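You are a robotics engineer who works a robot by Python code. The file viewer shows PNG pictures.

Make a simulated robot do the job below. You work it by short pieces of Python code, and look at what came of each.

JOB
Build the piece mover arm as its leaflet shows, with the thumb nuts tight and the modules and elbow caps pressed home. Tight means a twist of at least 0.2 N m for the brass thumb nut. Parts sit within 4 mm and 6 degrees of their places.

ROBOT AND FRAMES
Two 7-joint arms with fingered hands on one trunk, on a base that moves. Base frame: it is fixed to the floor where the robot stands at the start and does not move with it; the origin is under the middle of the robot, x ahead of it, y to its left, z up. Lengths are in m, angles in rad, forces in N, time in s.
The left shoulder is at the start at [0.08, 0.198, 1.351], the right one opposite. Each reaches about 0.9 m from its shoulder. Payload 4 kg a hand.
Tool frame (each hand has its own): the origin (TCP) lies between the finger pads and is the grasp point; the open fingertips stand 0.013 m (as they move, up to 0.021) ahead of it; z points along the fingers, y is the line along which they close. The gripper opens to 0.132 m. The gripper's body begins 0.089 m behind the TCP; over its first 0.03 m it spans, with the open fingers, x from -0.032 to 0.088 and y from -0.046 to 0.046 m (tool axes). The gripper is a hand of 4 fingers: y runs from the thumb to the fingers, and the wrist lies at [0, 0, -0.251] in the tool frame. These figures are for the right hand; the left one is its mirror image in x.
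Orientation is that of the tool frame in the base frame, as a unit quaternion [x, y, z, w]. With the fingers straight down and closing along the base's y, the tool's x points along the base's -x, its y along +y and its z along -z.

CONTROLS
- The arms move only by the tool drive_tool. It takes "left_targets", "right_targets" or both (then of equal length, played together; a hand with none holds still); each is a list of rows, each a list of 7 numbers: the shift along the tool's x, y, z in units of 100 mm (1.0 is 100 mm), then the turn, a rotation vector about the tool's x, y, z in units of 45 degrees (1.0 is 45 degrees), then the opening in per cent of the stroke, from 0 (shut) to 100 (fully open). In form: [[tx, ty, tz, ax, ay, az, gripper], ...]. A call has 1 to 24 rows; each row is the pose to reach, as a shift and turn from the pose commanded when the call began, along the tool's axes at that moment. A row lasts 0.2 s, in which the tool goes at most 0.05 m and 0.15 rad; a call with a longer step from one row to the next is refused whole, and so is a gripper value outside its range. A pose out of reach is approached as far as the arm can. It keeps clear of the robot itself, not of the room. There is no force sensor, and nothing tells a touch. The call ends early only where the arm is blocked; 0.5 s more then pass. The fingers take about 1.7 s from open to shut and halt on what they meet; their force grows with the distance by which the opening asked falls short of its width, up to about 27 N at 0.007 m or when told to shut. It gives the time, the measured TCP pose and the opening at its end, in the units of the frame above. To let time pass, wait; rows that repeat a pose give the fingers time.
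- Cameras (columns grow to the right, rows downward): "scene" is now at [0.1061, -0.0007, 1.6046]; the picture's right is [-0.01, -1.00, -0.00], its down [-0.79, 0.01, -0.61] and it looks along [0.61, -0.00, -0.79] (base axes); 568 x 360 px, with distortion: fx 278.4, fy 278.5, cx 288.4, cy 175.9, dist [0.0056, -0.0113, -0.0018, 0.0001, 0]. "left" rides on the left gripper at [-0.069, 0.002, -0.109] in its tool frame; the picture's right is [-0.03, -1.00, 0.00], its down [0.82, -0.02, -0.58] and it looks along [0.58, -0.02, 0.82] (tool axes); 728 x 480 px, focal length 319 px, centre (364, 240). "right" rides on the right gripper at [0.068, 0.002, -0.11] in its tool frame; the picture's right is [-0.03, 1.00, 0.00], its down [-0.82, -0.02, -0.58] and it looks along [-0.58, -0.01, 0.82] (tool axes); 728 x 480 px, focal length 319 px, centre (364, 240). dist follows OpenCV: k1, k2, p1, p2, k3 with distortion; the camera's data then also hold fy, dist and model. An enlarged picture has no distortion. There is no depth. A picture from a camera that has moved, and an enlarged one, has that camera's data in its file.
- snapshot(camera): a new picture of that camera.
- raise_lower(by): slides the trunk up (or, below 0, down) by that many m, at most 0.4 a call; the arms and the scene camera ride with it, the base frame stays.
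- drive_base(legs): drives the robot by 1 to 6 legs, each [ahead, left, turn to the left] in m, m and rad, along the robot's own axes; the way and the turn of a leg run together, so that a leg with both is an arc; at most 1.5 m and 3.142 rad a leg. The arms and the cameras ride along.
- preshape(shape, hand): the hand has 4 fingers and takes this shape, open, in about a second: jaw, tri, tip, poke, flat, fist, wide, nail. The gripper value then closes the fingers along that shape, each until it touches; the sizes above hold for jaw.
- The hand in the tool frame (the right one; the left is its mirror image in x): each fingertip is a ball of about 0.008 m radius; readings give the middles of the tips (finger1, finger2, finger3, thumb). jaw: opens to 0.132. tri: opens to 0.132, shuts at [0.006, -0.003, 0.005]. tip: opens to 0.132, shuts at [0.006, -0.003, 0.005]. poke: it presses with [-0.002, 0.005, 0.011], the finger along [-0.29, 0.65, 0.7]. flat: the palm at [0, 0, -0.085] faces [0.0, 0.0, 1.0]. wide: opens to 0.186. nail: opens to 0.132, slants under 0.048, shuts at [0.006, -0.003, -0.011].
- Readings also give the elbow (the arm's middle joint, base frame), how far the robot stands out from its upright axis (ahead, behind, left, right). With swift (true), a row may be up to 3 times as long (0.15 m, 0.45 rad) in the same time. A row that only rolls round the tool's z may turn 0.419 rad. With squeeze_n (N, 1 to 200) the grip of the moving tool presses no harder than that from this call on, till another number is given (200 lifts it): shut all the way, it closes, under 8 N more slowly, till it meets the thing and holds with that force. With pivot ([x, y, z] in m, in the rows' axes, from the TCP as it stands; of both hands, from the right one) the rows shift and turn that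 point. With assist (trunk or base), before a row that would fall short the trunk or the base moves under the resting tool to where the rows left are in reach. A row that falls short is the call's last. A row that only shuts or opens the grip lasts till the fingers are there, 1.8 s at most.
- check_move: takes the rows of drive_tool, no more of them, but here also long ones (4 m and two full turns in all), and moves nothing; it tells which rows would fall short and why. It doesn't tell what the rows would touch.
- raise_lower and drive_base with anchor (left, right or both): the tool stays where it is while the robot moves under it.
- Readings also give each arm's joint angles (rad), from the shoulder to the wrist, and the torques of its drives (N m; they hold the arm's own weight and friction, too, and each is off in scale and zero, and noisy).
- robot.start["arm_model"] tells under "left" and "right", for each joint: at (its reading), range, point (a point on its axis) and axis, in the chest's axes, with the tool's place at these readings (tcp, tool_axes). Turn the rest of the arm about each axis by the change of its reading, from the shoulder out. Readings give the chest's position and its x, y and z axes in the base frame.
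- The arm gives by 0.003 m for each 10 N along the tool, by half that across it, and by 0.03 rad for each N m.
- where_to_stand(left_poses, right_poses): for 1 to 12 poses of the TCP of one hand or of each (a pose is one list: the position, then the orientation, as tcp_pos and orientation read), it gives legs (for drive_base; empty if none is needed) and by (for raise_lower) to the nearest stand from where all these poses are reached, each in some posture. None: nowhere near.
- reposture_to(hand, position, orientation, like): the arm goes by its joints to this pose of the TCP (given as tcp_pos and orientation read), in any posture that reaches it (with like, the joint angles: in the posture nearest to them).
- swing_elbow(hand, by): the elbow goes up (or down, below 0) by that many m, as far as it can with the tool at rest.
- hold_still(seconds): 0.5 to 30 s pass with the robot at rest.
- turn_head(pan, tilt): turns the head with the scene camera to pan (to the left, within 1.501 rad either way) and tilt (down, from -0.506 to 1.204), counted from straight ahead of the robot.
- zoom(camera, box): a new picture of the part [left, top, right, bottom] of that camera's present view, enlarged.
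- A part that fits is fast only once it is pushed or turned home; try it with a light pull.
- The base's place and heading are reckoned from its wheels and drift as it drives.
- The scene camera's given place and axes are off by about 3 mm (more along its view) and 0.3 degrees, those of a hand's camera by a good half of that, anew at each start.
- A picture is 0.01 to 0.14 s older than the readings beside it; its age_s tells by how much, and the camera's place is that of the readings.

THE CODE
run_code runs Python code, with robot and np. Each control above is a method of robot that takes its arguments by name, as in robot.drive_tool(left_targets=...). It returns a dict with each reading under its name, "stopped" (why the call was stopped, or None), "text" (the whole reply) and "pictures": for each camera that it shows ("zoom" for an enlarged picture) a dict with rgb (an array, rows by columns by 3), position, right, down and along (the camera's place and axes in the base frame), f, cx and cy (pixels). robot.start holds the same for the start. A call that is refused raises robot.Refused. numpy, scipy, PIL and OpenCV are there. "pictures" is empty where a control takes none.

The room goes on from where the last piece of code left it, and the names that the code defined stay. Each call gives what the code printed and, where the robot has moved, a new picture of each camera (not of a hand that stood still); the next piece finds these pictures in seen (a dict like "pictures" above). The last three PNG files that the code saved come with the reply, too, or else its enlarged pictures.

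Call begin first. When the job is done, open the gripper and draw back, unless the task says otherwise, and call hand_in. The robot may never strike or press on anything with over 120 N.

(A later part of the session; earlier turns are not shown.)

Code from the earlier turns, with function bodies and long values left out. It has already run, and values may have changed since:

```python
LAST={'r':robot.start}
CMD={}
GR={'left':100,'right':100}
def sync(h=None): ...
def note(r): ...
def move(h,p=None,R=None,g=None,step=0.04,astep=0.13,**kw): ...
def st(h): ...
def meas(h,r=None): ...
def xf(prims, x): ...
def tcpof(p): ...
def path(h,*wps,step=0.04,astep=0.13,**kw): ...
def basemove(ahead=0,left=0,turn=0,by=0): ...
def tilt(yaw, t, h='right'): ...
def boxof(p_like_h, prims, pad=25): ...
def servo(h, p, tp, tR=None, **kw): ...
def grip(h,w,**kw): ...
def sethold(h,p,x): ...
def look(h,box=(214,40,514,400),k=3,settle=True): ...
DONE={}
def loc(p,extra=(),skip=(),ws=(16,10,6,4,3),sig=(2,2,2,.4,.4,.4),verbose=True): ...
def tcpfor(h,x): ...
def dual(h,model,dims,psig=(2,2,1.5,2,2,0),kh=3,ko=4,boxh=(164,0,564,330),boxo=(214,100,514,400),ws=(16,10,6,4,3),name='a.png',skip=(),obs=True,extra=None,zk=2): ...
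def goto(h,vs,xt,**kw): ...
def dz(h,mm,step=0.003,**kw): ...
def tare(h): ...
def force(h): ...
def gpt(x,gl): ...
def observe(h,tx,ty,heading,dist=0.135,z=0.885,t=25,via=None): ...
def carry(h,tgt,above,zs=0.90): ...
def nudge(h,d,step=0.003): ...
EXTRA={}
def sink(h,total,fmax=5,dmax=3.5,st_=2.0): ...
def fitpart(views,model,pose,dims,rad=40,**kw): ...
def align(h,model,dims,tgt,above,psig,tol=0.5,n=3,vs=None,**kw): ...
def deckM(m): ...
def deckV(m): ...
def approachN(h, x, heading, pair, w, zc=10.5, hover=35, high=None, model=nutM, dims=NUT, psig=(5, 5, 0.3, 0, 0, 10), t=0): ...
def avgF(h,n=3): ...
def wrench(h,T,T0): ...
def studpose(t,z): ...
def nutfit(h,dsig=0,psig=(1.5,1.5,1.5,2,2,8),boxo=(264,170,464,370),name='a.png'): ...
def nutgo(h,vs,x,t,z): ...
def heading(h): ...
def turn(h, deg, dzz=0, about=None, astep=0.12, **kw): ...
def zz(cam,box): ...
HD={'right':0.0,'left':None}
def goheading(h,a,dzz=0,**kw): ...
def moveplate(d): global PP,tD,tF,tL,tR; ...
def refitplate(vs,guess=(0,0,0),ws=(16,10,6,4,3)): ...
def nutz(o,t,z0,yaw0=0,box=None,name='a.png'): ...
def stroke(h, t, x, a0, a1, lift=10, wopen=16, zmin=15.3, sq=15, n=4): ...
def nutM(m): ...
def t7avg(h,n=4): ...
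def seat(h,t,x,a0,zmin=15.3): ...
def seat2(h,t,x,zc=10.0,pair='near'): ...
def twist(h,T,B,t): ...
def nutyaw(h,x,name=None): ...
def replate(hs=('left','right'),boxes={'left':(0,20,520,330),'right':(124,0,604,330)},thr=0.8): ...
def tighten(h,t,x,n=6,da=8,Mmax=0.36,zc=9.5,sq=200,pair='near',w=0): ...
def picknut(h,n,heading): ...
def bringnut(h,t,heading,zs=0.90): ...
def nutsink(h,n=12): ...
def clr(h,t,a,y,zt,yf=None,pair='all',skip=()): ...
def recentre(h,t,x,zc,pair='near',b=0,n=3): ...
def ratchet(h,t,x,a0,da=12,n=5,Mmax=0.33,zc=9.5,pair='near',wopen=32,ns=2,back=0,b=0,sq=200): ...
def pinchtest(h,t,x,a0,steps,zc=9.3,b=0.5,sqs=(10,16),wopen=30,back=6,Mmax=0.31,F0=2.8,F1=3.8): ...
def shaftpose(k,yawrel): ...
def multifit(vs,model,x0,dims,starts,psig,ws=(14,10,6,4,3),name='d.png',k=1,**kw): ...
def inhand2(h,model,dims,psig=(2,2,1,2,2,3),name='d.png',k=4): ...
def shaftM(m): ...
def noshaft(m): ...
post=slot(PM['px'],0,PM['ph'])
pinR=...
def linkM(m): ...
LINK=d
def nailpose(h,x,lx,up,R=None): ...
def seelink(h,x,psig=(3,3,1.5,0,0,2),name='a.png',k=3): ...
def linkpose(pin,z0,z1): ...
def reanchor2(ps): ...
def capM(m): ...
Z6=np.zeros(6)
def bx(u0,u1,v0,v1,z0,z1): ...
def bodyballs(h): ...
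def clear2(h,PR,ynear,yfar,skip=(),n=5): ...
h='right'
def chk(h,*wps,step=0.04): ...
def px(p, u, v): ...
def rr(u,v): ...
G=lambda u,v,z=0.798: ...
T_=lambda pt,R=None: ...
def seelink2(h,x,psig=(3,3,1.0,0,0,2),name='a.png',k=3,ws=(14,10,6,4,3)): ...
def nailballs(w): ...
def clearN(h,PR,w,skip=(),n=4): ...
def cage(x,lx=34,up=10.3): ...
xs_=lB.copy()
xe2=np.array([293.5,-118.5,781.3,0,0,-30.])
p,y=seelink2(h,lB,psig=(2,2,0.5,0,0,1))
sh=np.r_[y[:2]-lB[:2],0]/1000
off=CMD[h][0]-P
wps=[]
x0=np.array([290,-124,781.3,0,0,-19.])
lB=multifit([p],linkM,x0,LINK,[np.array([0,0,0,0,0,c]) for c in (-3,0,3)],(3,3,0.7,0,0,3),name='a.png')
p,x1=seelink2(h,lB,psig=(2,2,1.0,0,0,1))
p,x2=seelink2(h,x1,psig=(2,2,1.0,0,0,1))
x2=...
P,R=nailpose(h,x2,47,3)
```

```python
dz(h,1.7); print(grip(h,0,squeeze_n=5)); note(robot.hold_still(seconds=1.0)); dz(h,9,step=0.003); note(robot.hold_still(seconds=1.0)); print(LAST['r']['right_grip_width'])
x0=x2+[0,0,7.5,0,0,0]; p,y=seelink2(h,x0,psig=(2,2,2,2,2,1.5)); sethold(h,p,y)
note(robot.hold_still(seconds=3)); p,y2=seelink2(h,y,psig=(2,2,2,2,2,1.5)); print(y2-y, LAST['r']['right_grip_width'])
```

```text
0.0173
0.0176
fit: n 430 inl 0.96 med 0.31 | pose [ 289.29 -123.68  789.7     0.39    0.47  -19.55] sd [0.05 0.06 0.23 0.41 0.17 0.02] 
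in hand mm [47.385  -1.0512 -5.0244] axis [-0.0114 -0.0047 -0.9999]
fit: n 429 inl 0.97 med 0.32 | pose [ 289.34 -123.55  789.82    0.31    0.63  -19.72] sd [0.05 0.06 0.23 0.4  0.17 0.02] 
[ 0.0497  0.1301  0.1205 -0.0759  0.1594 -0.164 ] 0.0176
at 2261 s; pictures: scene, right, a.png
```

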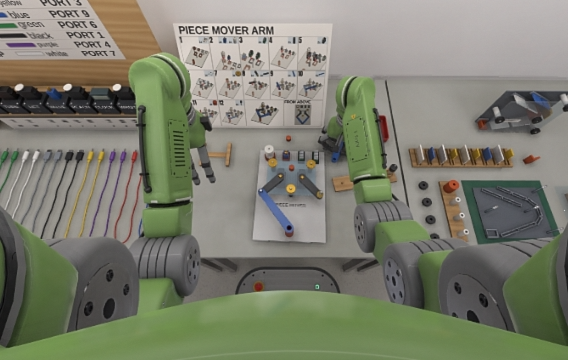

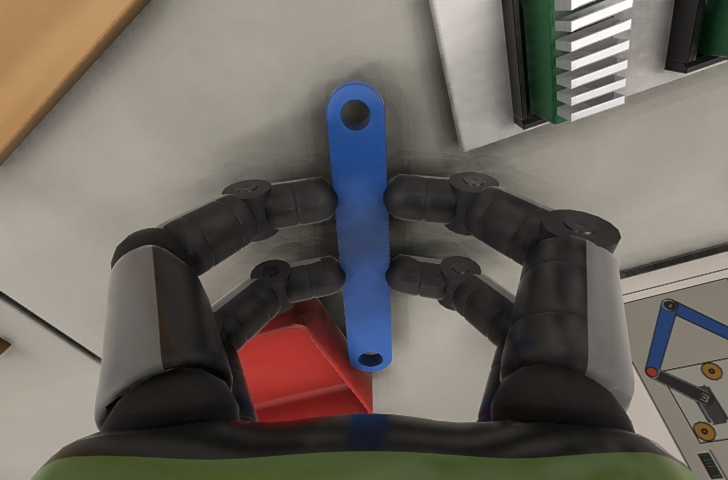

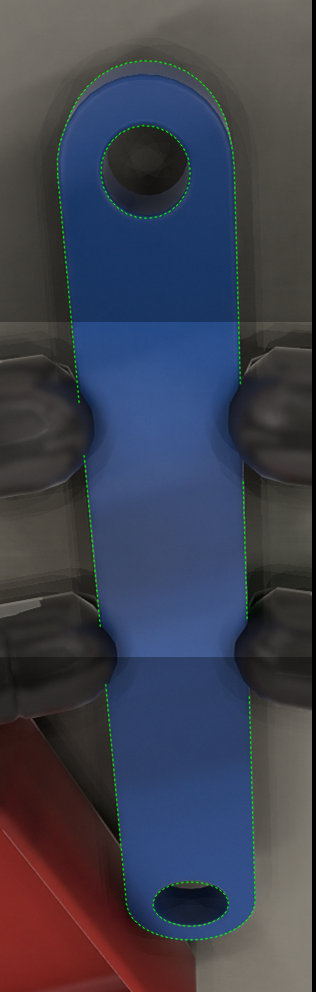

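```python
sethold(h,p,y2); EXTRA.pop('link2')
nudge(h,[0,4,8],step=0.003); nudge(h,[0,3,20],step=0.005); move(h,CMD[h][0]*[1,1,0]+[0,0,0.89],step=0.012)
move('left',[0.30,0.22,0.935],tilt(-80,0,'left'),step=0.03)
basemove(ahead=-0.19)
observe('left',0.125,-0.03,-85,dist=0.20,z=0.90,t=25)
qs=reanchor2([look('left',(124,60,604,420),2),look('right',(364,0,728,380),2,settle=False)]); sync(); st('right')
```

```text
in hand mm [47.4059 -0.941  -5.1153] axis [-0.0129 -0.0035 -0.9999]
base in T [-0.3903  0.0075  0.    ] 0.6675078120396645 chest z 1.3191
fit: n 658 inl 0.84 med 0.47 |   cam left corr [ 1.84  1.29 -1.31  0.13 -0.01 -0.02] sd [0.49 0.41 0.27 0.08 0.09 0.05]
fit: n 746 inl 0.68 med 0.70 |   cam right corr [ 2.5   0.14  0.64  0.11 -0.02  0.17] sd [0.28 0.31 0.3  0.09 0.07 0.05]
shift [[ 1.7552  0.8485  1.51  ]
 [ 1.1887  2.1807 -0.5784]] [[ 0.1239  0.035  -0.0002]
 [ 0.1156  0.0719 -0.1476]]
right t 2270.4 pos [ 0.1427 -0.1349  0.8904] err mm [0. 0. 0.] rot err deg [0. 0. 0.] w 0.0176 q [-0.11, 0.152, 0.529, 1.333, 1.991, 2.698, 0.908]
at 2270 s; pictures: scene, right, left, 7092_zoom.png, 7093_zoom.png, 7094_zoom.png
```

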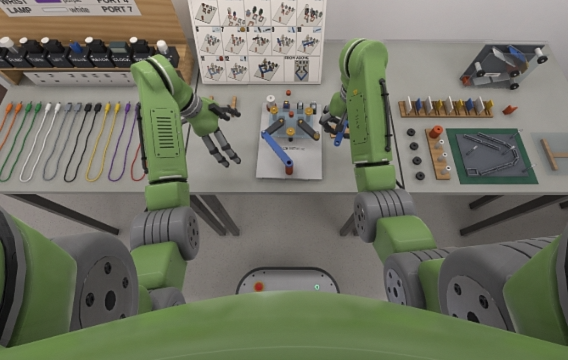

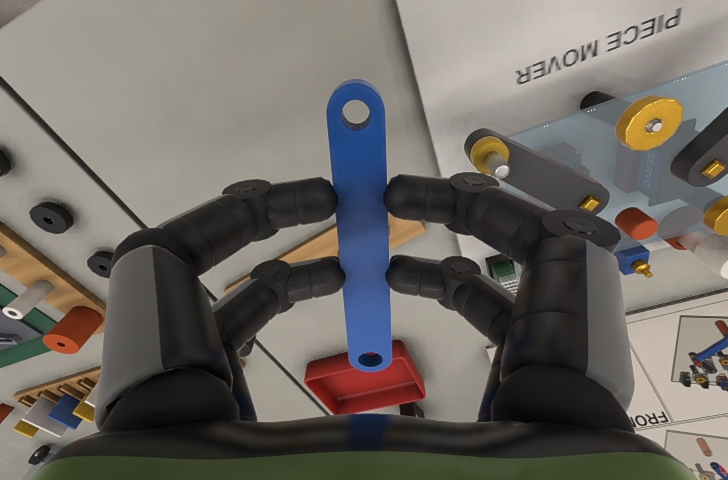

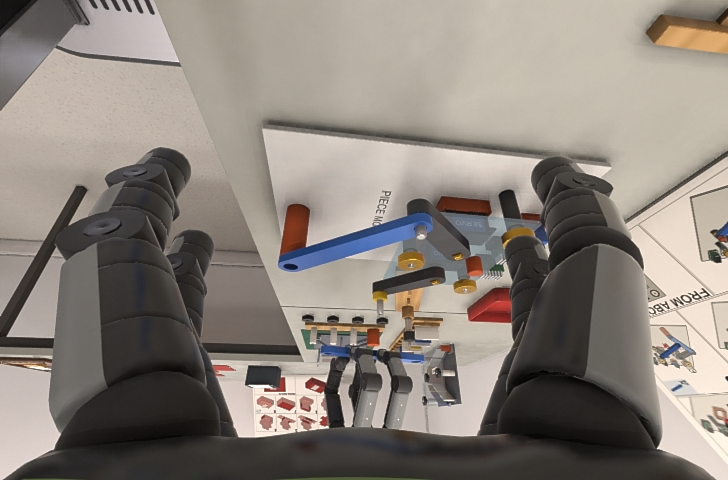

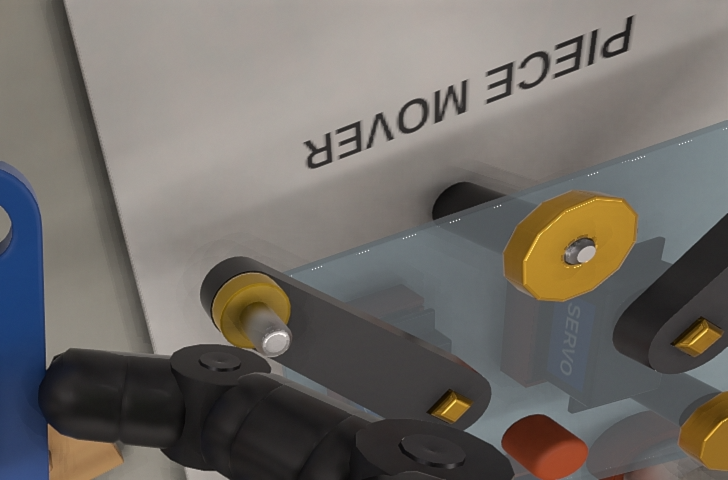

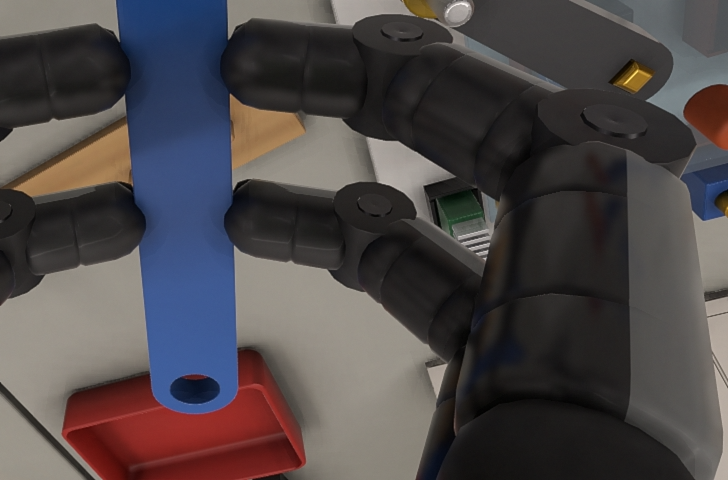

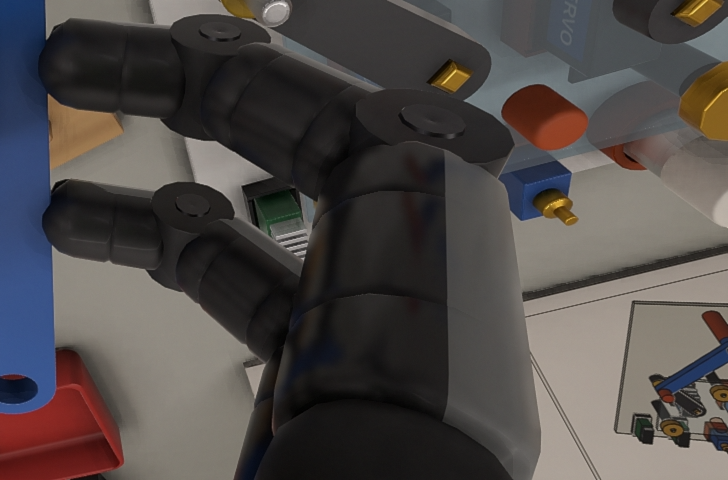

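```python
print(pinR, post)
tgt=linkpose(np.array(pinR,float),851.2,852.4); print(tgt)
print(clearN(h,tcpfor(h,tgt),18,n=5))
move(h,[0.14,-0.11,0.895],tilt(60,0,h),step=0.03,astep=0.11); HD['right']=139
carry(h,tgt,24,zs=0.89)
KW=dict(boxh=(124,0,604,400),boxo=(244,170,484,360),ko=5,ws=(10,6,4,3),zk=1)
vs,x=dual(h,linkM,LINK,psig=(2,2,1.5,1,1,1),**KW); print((x-tgt).round(2))
```

```text
[154.7156 -70.6469 850.9307] [ 60.6033  11.8603 844.13     0.       0.      -1.6431]
[154.7156 -70.6469 851.2      0.3626   0.4136 138.7593]
{'crR': 13.4, 'deckplate': 19.6, 'nF': 20.3, 'sF': 29.1, 'lkA': 35.1}
fit: n 745 inl 0.75 med 0.46 |   cam right corr [-1.17 -0.41 -0.48 -0.19 -0.06 -0.22] sd [0.2  0.15 0.08 0.05 0.05 0.05]
fit: n 1039 inl 0.76 med 0.57 |   cam left corr [-0.05  2.43 -0.19  0.25 -0.02 -0.08] sd [0.24 0.16 0.12 0.03 0.04 0.03]
coarse [-0.3  0.1 -0.4] [0.9, 0.86] fit: n 628 inl 0.90 med 0.19 | pose [155.19 -69.13 874.69   1.78  -0.1  138.89] sd [0.04 0.04 0.11 0.16 0.16 0.02] 
in hand mm [47.3388 -1.0763 -4.6899] axis [-0.01    0.0159 -0.9998]
[ 0.47  1.52 23.49  1.42 -0.51  0.13]
at 2280 s; pictures: scene, right, a.png
```

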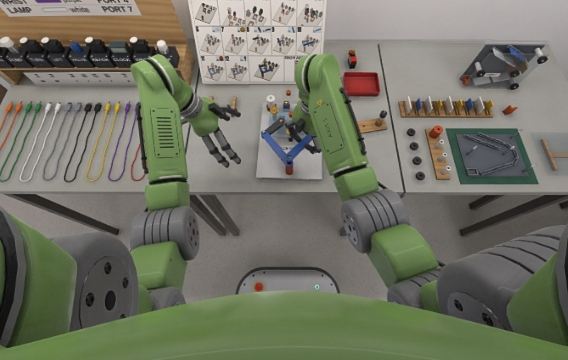

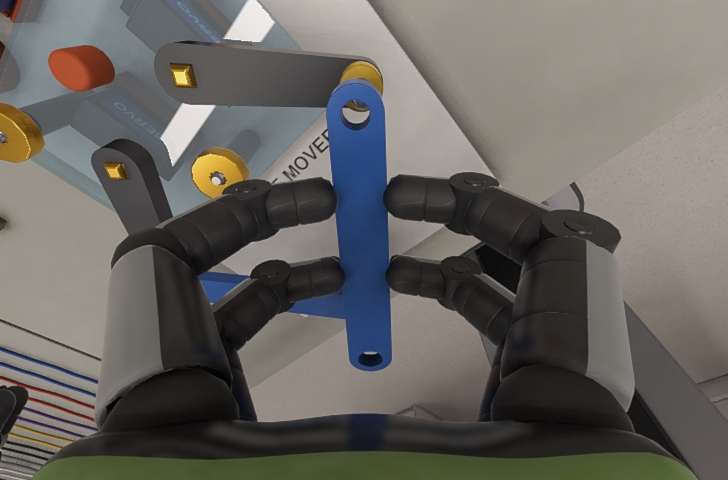

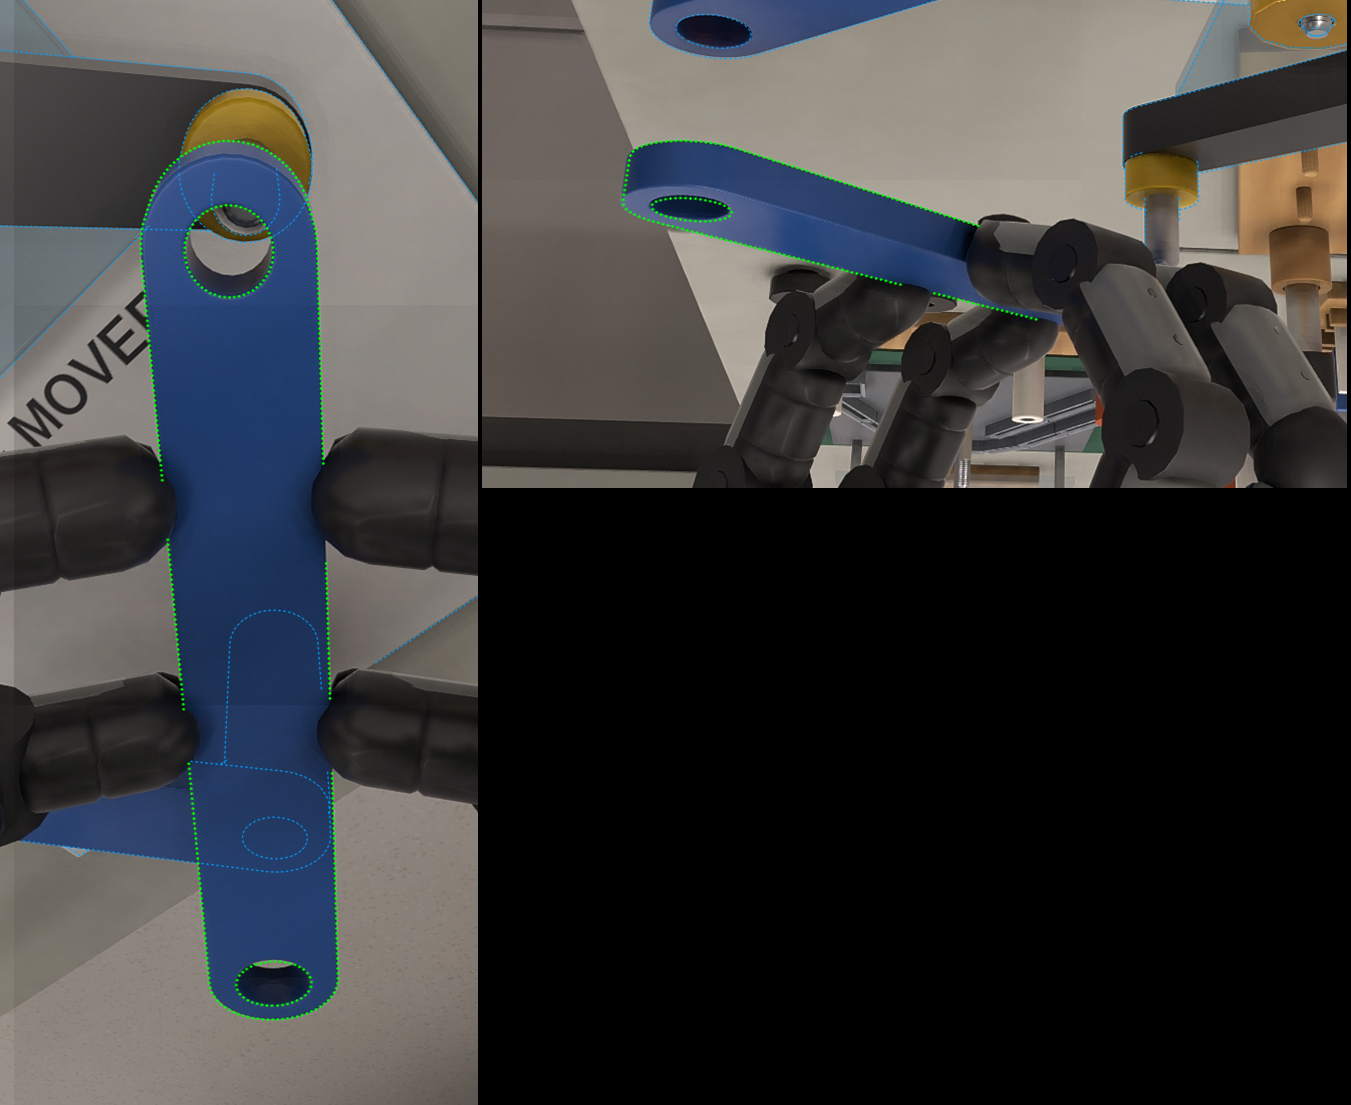

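```python
m,d,xc=DONE['crR']; print(d,xc); pr=xf(m(d),xc)
for t,v in pr: print(t,(v.mean(0)*1000).round(2),(v[:,2].min()*1000).round(1),(v[:,2].max()*1000).round(1))
hv=[v for t,v in pr if t=='hull']; vtop=max(hv,key=lambda v:v[:,2].max()); top=vtop[vtop[:,2]>vtop[:,2].max()-0.0004].mean(0)*1000; print(top)
tgt=linkpose(top,851.2,852.4); print(tgt)
vs,x=align(h,linkM,LINK,tgt,18.3,(1,1,1,0.7,0.7,0.7),tol=0.45,n=4,vs=vs,**KW)
```

```text
{'h': 12.0, 'd0': 21.95, 'd1': 17.98, 'L': 70.0, 's': 8.28, 'hp': 35.58, 'dp': 7.9, 'hc': 20.33, 'dc': 16.99} [ 205.7289  -22.3291  831.5626    1.2673    0.1482 -136.844 ]
hull [180.21 -46.4  837.1 ] 830.4 843.8
loop [205.76 -22.59 843.56] 843.4 843.7
hull [154.73 -70.79 857.62] 841.5 866.3
hull [154.7  -70.54 846.3 ] 841.5 851.1
[154.7551 -70.9849 866.2069]
[154.7551 -70.9849 851.2      0.3634   0.4129 138.6551]
fit: n 718 inl 0.72 med 0.41 |   cam right corr [-0.94  0.11 -0.09 -0.13  0.   -0.22] sd [0.22 0.14 0.07 0.05 0.06 0.05]
fit: n 1025 inl 0.76 med 0.57 |   cam left corr [-0.03  2.34 -0.16  0.24 -0.03 -0.09] sd [0.24 0.17 0.12 0.03 0.04 0.03]
coarse [-0.2  0.  -0.3] [0.92, 0.9] fit: n 625 inl 0.89 med 0.20 | pose [155.13 -71.38 869.71   0.09   0.16 138.86] sd [0.04 0.04 0.12 0.17 0.16 0.02] 
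in hand mm [47.3338 -1.0816 -4.6896] axis [-0.0098  0.0169 -0.9998]
>> to target [ 0.38 -0.39 18.51 -0.27 -0.26  0.2 ]
fit: n 724 inl 0.73 med 0.45 |   cam right corr [-1.54 -0.9  -0.16 -0.23  0.   -0.19] sd [0.21 0.14 0.08 0.05 0.06 0.05]
fit: n 1025 inl 0.75 med 0.57 |   cam left corr [-0.1   2.45 -0.22  0.25 -0.02 -0.08] sd [0.23 0.16 0.12 0.03 0.04 0.03]
coarse [-0.2  0.  -0.3] [0.92, 0.9] fit: n 626 inl 0.88 med 0.19 | pose [154.71 -71.18 869.38   0.58   0.69 138.36] sd [0.04 0.04 0.12 0.17 0.16 0.02] 
in hand mm [47.3429 -1.0867 -4.728 ] axis [-0.0099  0.0178 -0.9998]
>> to target [-0.05 -0.19 18.18  0.22  0.28 -0.29]
at 2282 s; pictures: scene, right, a.png
```

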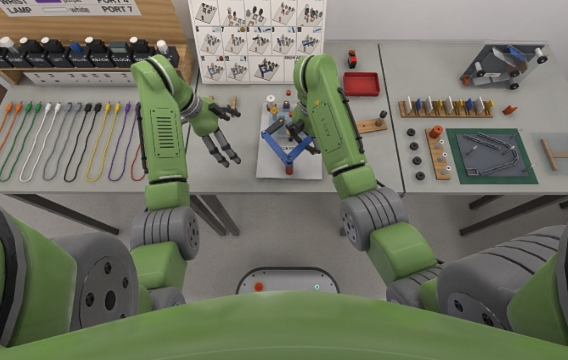

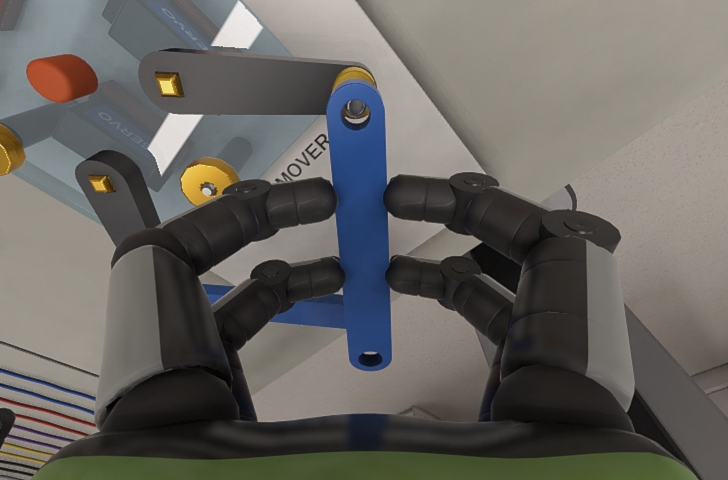

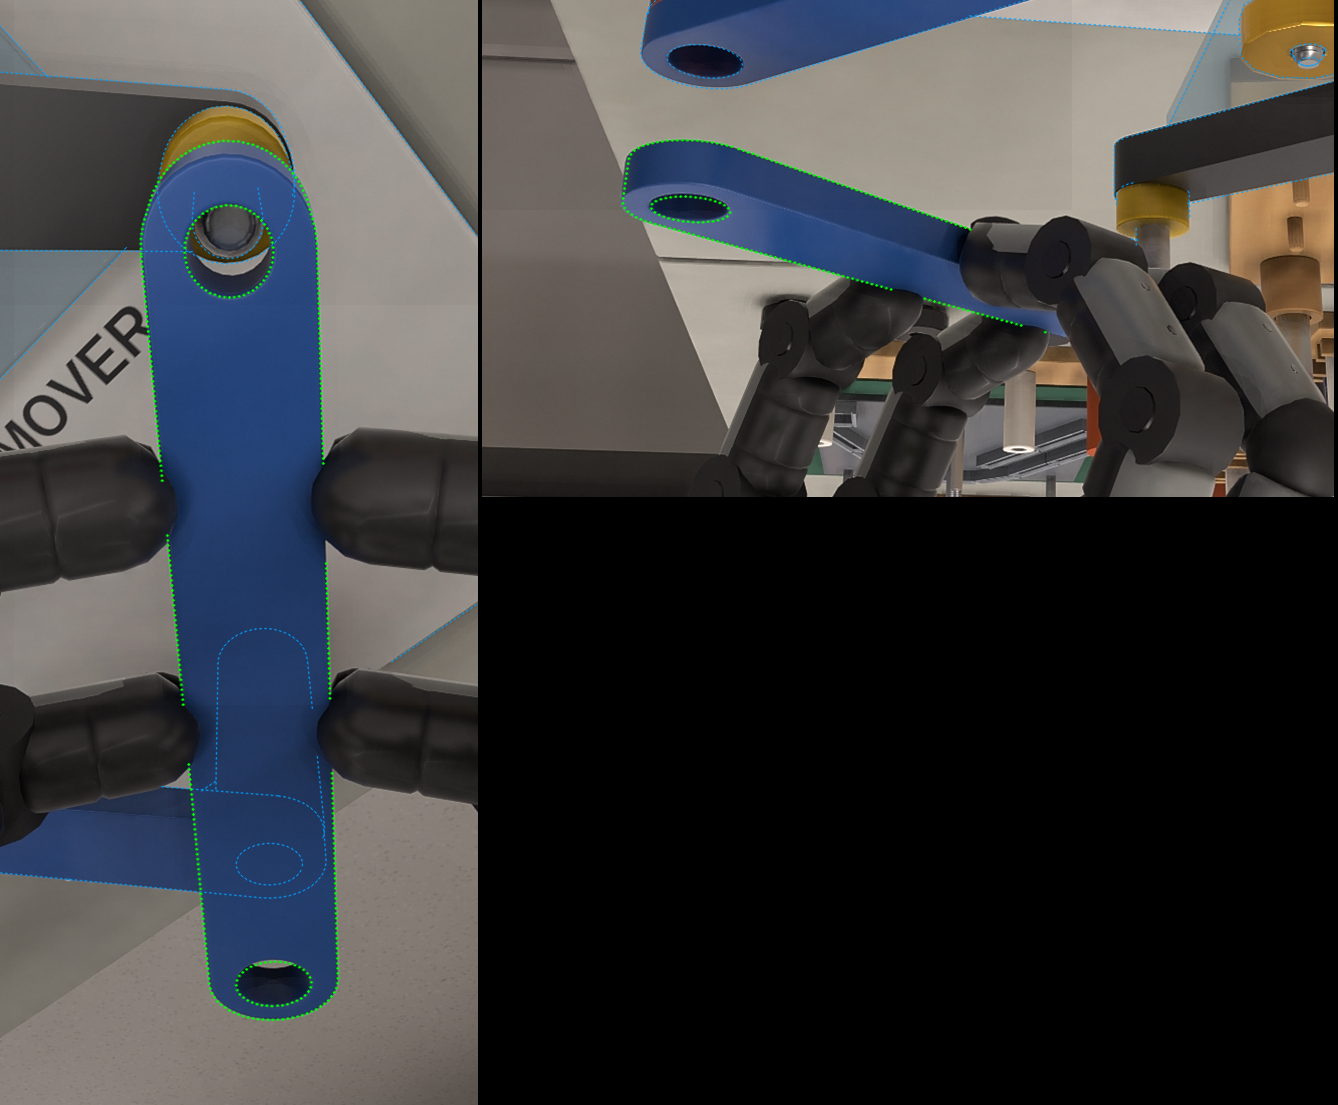

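```python
note(robot.hold_still(seconds=0.6)); tare(h); sink(h,10,fmax=1.8,dmax=2.5,st_=1.25)
vs,x=dual(h,linkM,LINK,psig=(1,1,1.5,1,1,1),**KW); print((x-tgt).round(2), gpt(x,[125,0,0])*1000, gpt(DONE['lkA'][2],[125,0,8.4])*1000)
```

```text
1.2:lag0.0,F-0.7  2.5:lag0.9,F-1.0  3.8:lag0.6,F-0.5  5.0:lag-0.4,F-0.8  6.2:lag1.1,F0.0  7.5:lag0.1,F-0.0  8.8:lag0.2,F-0.4  10.0:lag0.7,F-0.5  
fit: n 733 inl 0.65 med 0.65 |   cam right corr [-1.38 -0.67 -0.49 -0.21  0.06 -0.17] sd [0.22 0.13 0.07 0.04 0.06 0.06]
fit: n 999 inl 0.76 med 0.59 |   cam left corr [-0.23  2.35 -0.17  0.24  0.01 -0.07] sd [0.25 0.17 0.12 0.03 0.04 0.03]
coarse [-0.8  0.1 -0.8] [0.67, 0.88] fit: n 622 inl 0.87 med 0.23 | pose [154.89 -70.54 859.6    0.23   0.74 138.95] sd [0.04 0.04 0.12 0.18 0.17 0.03] 
in hand mm [47.4016 -1.3686 -4.7019] axis [-0.0137  0.014  -0.9998]
[ 0.13  0.44  8.4  -0.14  0.33  0.29] [ 60.6369  11.55   861.1499] [ 60.4471  12.5418 852.2371]
at 2289 s; pictures: scene, right, a.png
```

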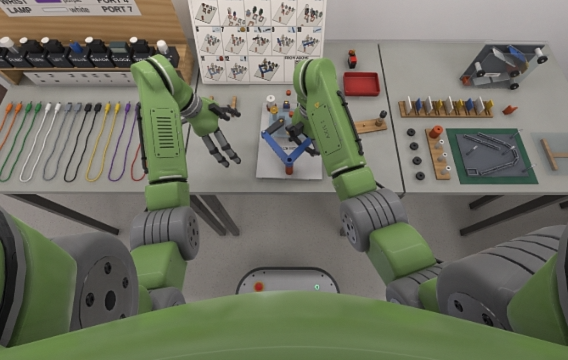

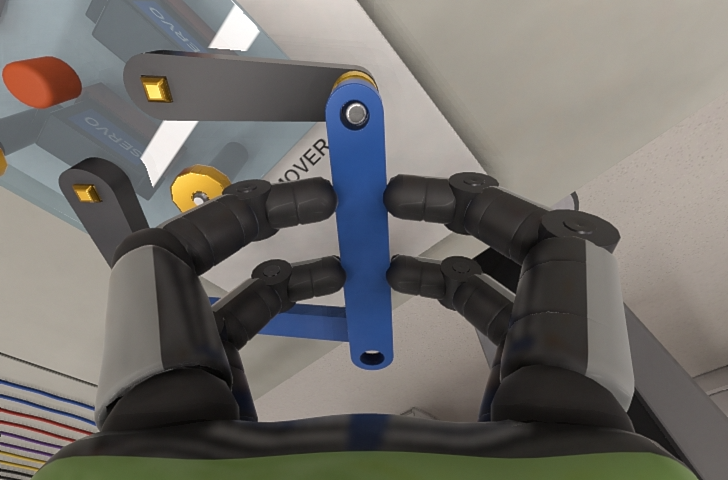

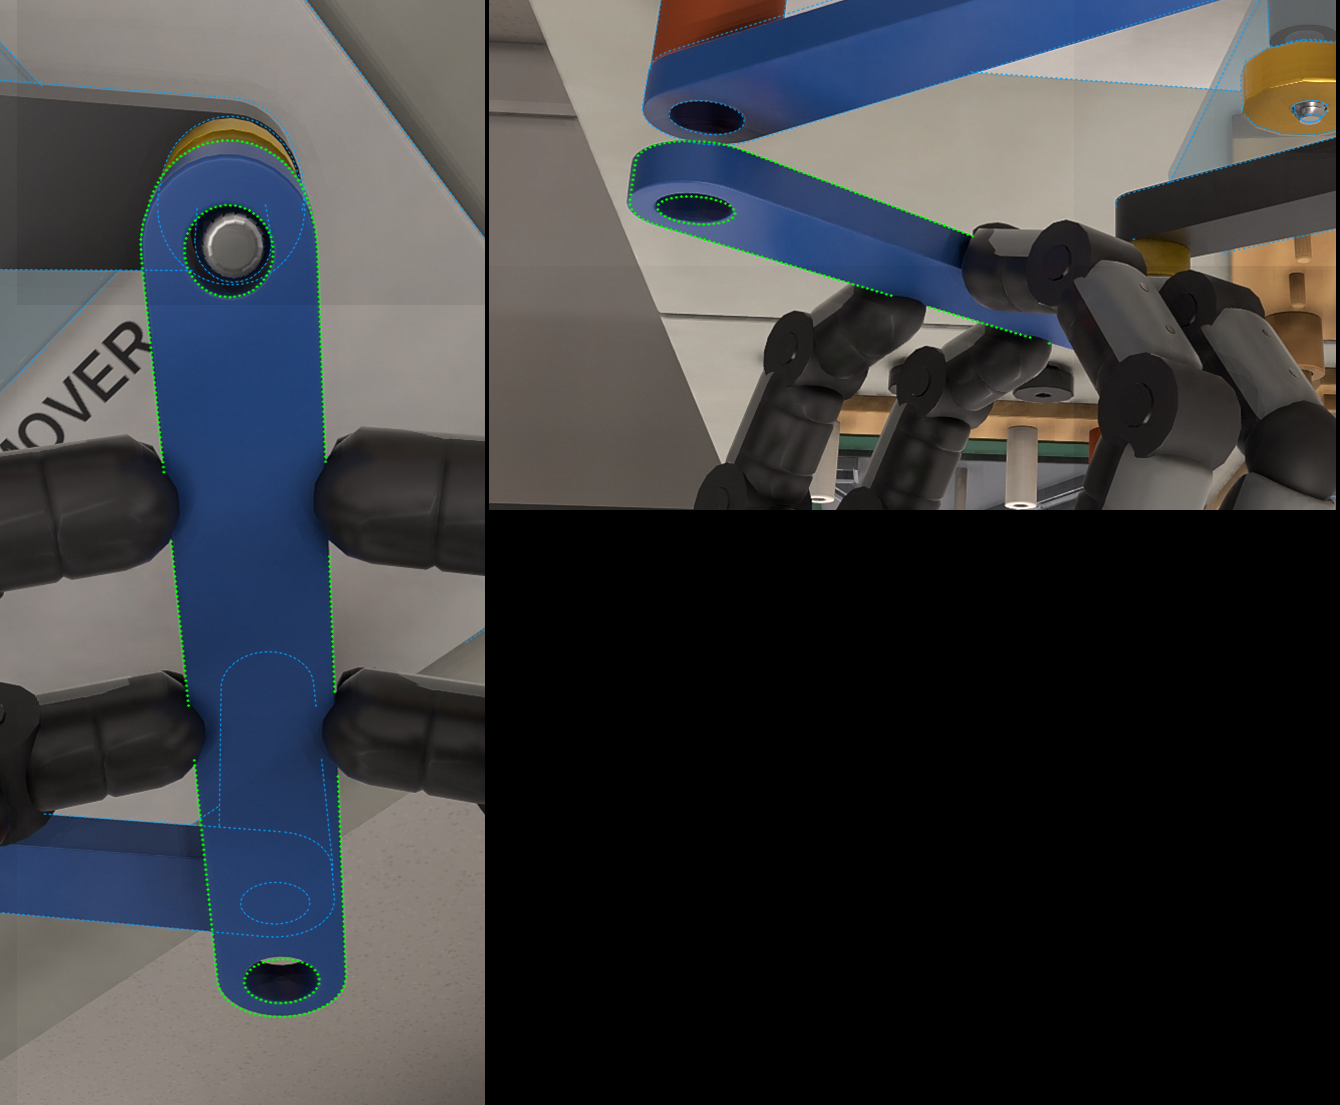

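```python
sink(h,8.0,fmax=1.5,dmax=2.5,st_=1.0)
vs,x=dual(h,linkM,LINK,psig=(1,1,1.5,1,1,1),**KW); print((x-tgt).round(2), gpt(x,[125,0,0])*1000, gpt(DONE['lkA'][2],[125,0,8.4])*1000)
```

```text
1.0:lag0.1,F0.1  2.0:lag0.5,F-1.0  3.0:lag-0.2,F-0.5  4.0:lag-0.1,F-0.4  5.0:lag0.4,F-0.6  6.0:lag0.8,F0.1  7.0:lag1.1,F-0.1  8.0:lag0.3,F0.4  
fit: n 710 inl 0.62 med 0.61 |   cam right corr [-1.15 -0.42 -0.68 -0.19 -0.01 -0.23] sd [0.16 0.11 0.06 0.04 0.05 0.05]
fit: n 954 inl 0.76 med 0.63 |   cam left corr [-0.85  1.93 -0.07  0.18  0.12 -0.05] sd [0.24 0.18 0.13 0.03 0.04 0.03]
coarse [-0.6  0.1 -0.1] [0.92, 0.83] fit: n 606 inl 0.89 med 0.26 | pose [154.75 -70.67 851.63   1.05   0.38 139.06] sd [0.04 0.04 0.13 0.2  0.18 0.03] 
in hand mm [47.2927 -1.4564 -4.4003] axis [-0.0083  0.027  -0.9996]
[-0.    0.32  0.43  0.68 -0.03  0.4 ] [ 60.3386  11.2235 853.7566] [ 60.4471  12.5418 852.2371]
at 2295 s; pictures: scene, right, a.png
```

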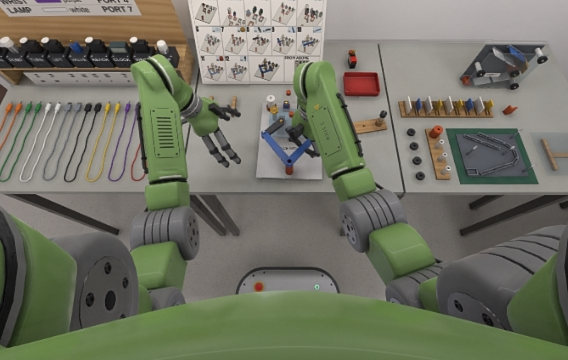

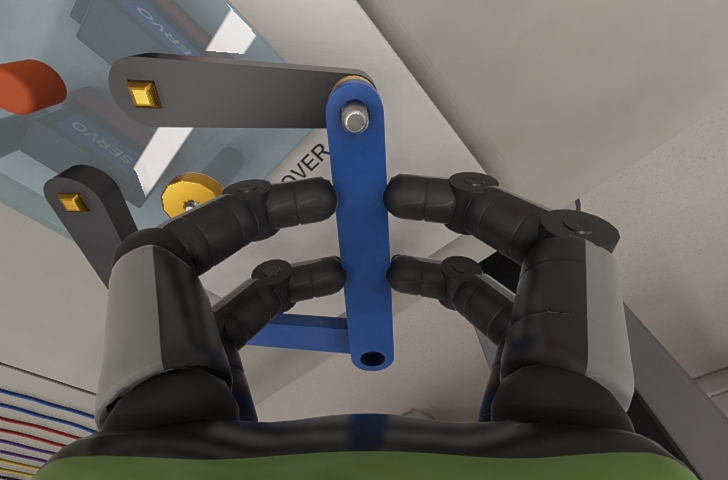

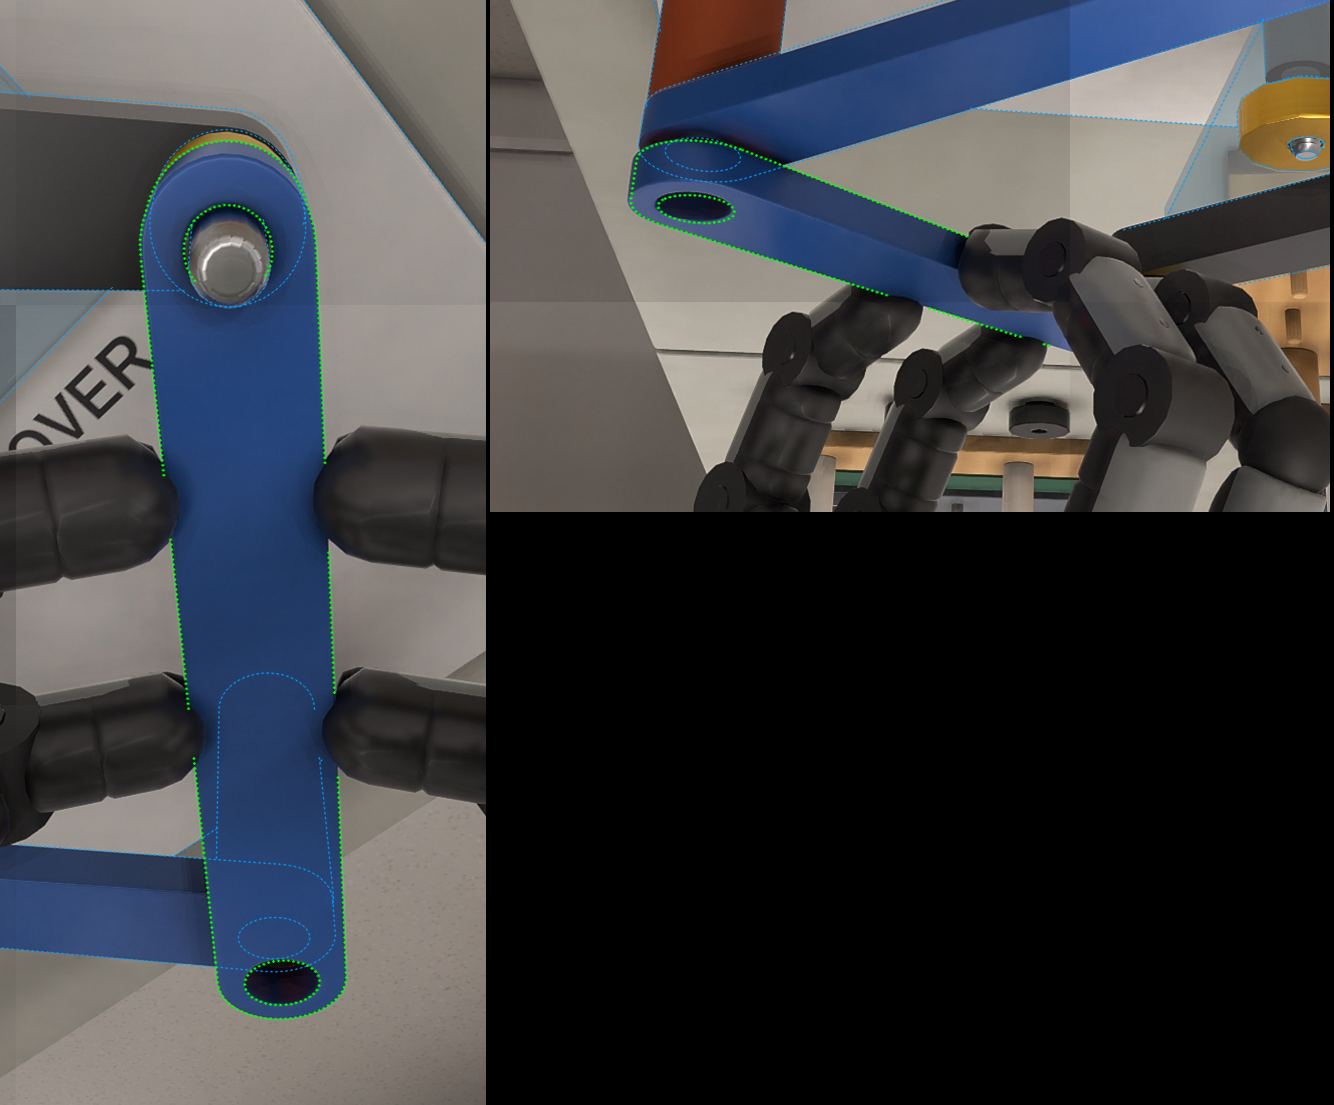

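```python
xt=x.copy(); xt[5]-=0.38; xt[2]-=0.5; xt[3:5]=tgt[3:5]*1.2
goto(h,vs,xt,step=0.002); note(robot.hold_still(seconds=0.6)); print(force(h).round(1))
vs,x=dual(h,linkM,LINK,psig=(1,1,1.5,1,1,1),**KW); print((x-tgt).round(2), gpt(x,[125,0,0])*1000)
```

```text
[0.5 0.5 0.1]
fit: n 702 inl 0.68 med 0.65 |   cam right corr [-1.14 -0.62 -0.44 -0.29  0.06 -0.39] sd [0.14 0.11 0.07 0.04 0.05 0.05]
fit: n 956 inl 0.72 med 0.52 |   cam left corr [-0.02  2.27 -0.21  0.23 -0.03 -0.06] sd [0.24 0.16 0.13 0.03 0.04 0.03]
coarse [-0.4  0.3 -0.7] [0.92, 0.84] fit: n 605 inl 0.89 med 0.27 | pose [154.78 -70.31 850.97   0.37   0.28 139.11] sd [0.04 0.04 0.13 0.19 0.18 0.03] 
in hand mm [47.2951 -1.454  -4.6076] axis [-0.0128  0.0252 -0.9996]
[ 0.03  0.68 -0.23  0.01 -0.13  0.45] [ 60.2911  11.5181 851.9702]
at 2297 s; pictures: scene, a.png
```

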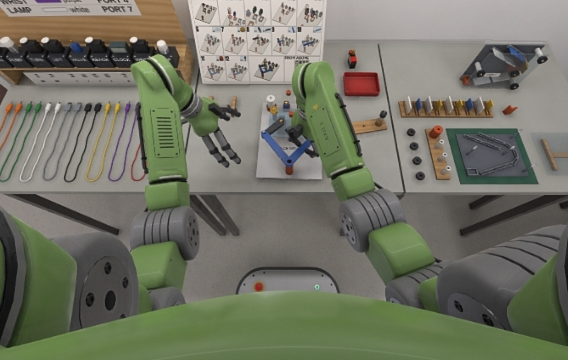

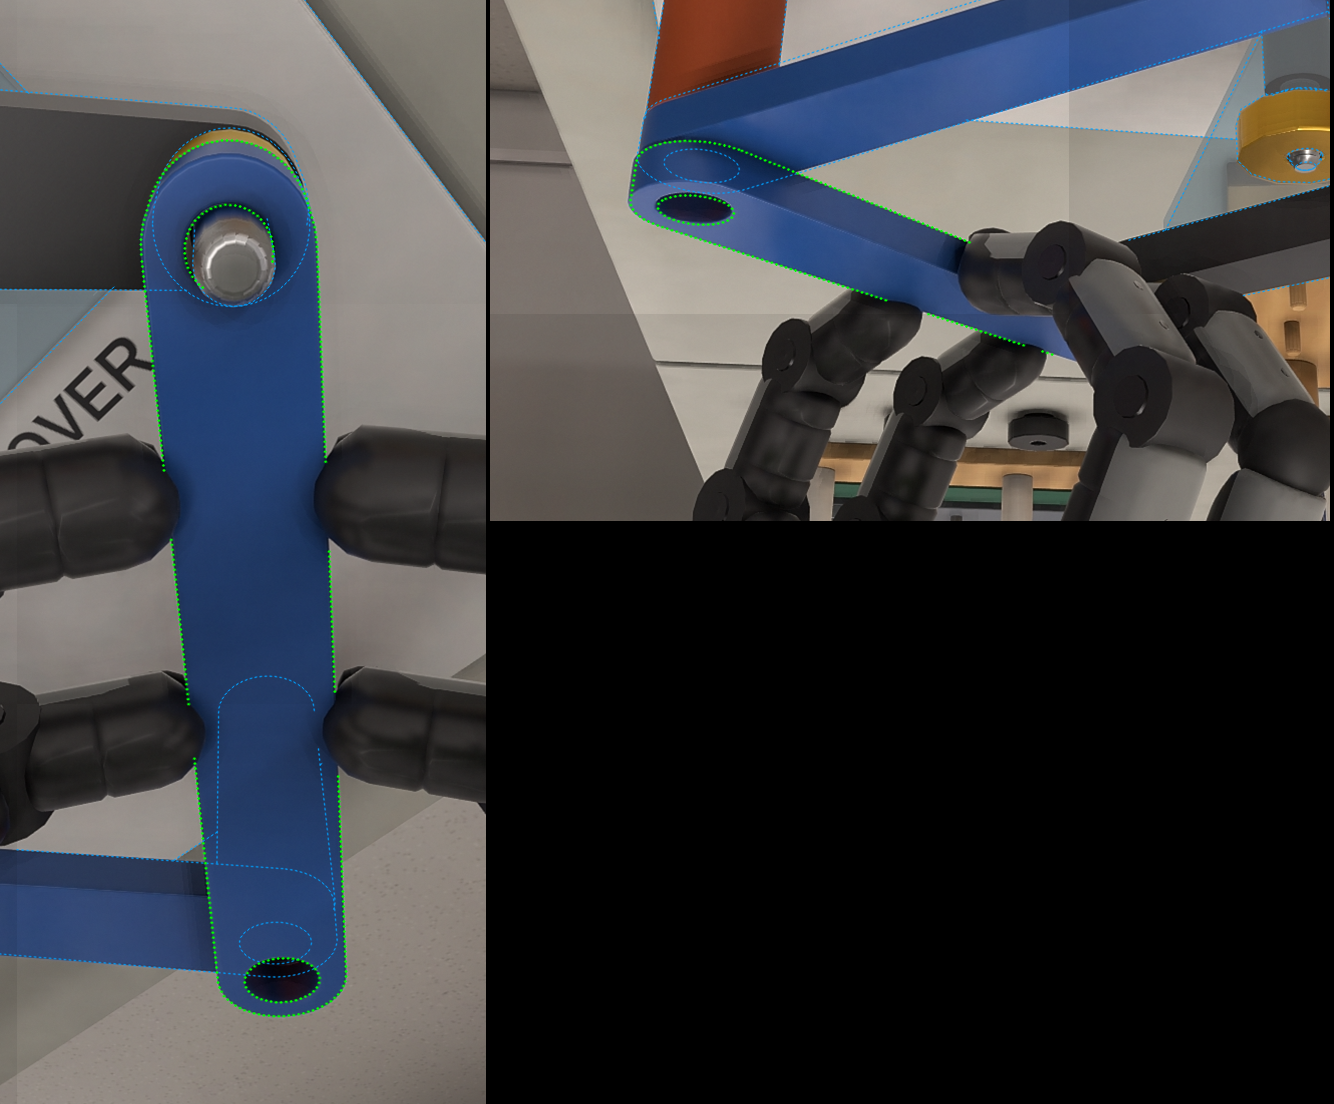

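```python
print(grip(h,30,squeeze_n=200)); dz(h,12,step=0.003); dz(h,35,step=0.01)
note(robot.preshape(shape='jaw',hand=h)); GR[h]=100; sync(h)
pr=xf(linkM(LINK),x)
vs=[loc(look(h,(124,0,604,400),3),pr),loc(look('left',(244,170,484,360),5,settle=False),pr)]
xB,_=fitpart(vs,linkM,x,LINK,psig=(1,1,1,1,1,1),dsig=0,csig=(0,0),ws=(8,6,4,3),name='a.png'); print(gpt(xB,[125,0,0])*1000)
DONE['lkB']=(linkM,LINK,xB)
```

```text
0.0289
fit: n 884 inl 0.76 med 0.64 |   cam right corr [-1.87 -1.85 -1.08 -0.32  0.25  0.  ] sd [0.18 0.2  0.07 0.05 0.04 0.04]
fit: n 988 inl 0.73 med 0.62 |   cam left corr [-0.16  2.34 -0.17  0.24  0.   -0.06] sd [0.24 0.16 0.12 0.03 0.04 0.03]
coarse [-0.3  0.4 -0.3] [0.91, 0.88] fit: n 679 inl 0.85 med 0.20 | pose [154.84 -70.2  850.56   1.75  -0.48 138.82] sd [0.06 0.05 0.07 0.17 0.15 0.03] 
[ 60.7582  12.0797 852.2911]
at 2303 s; pictures: scene, right, a.png
```

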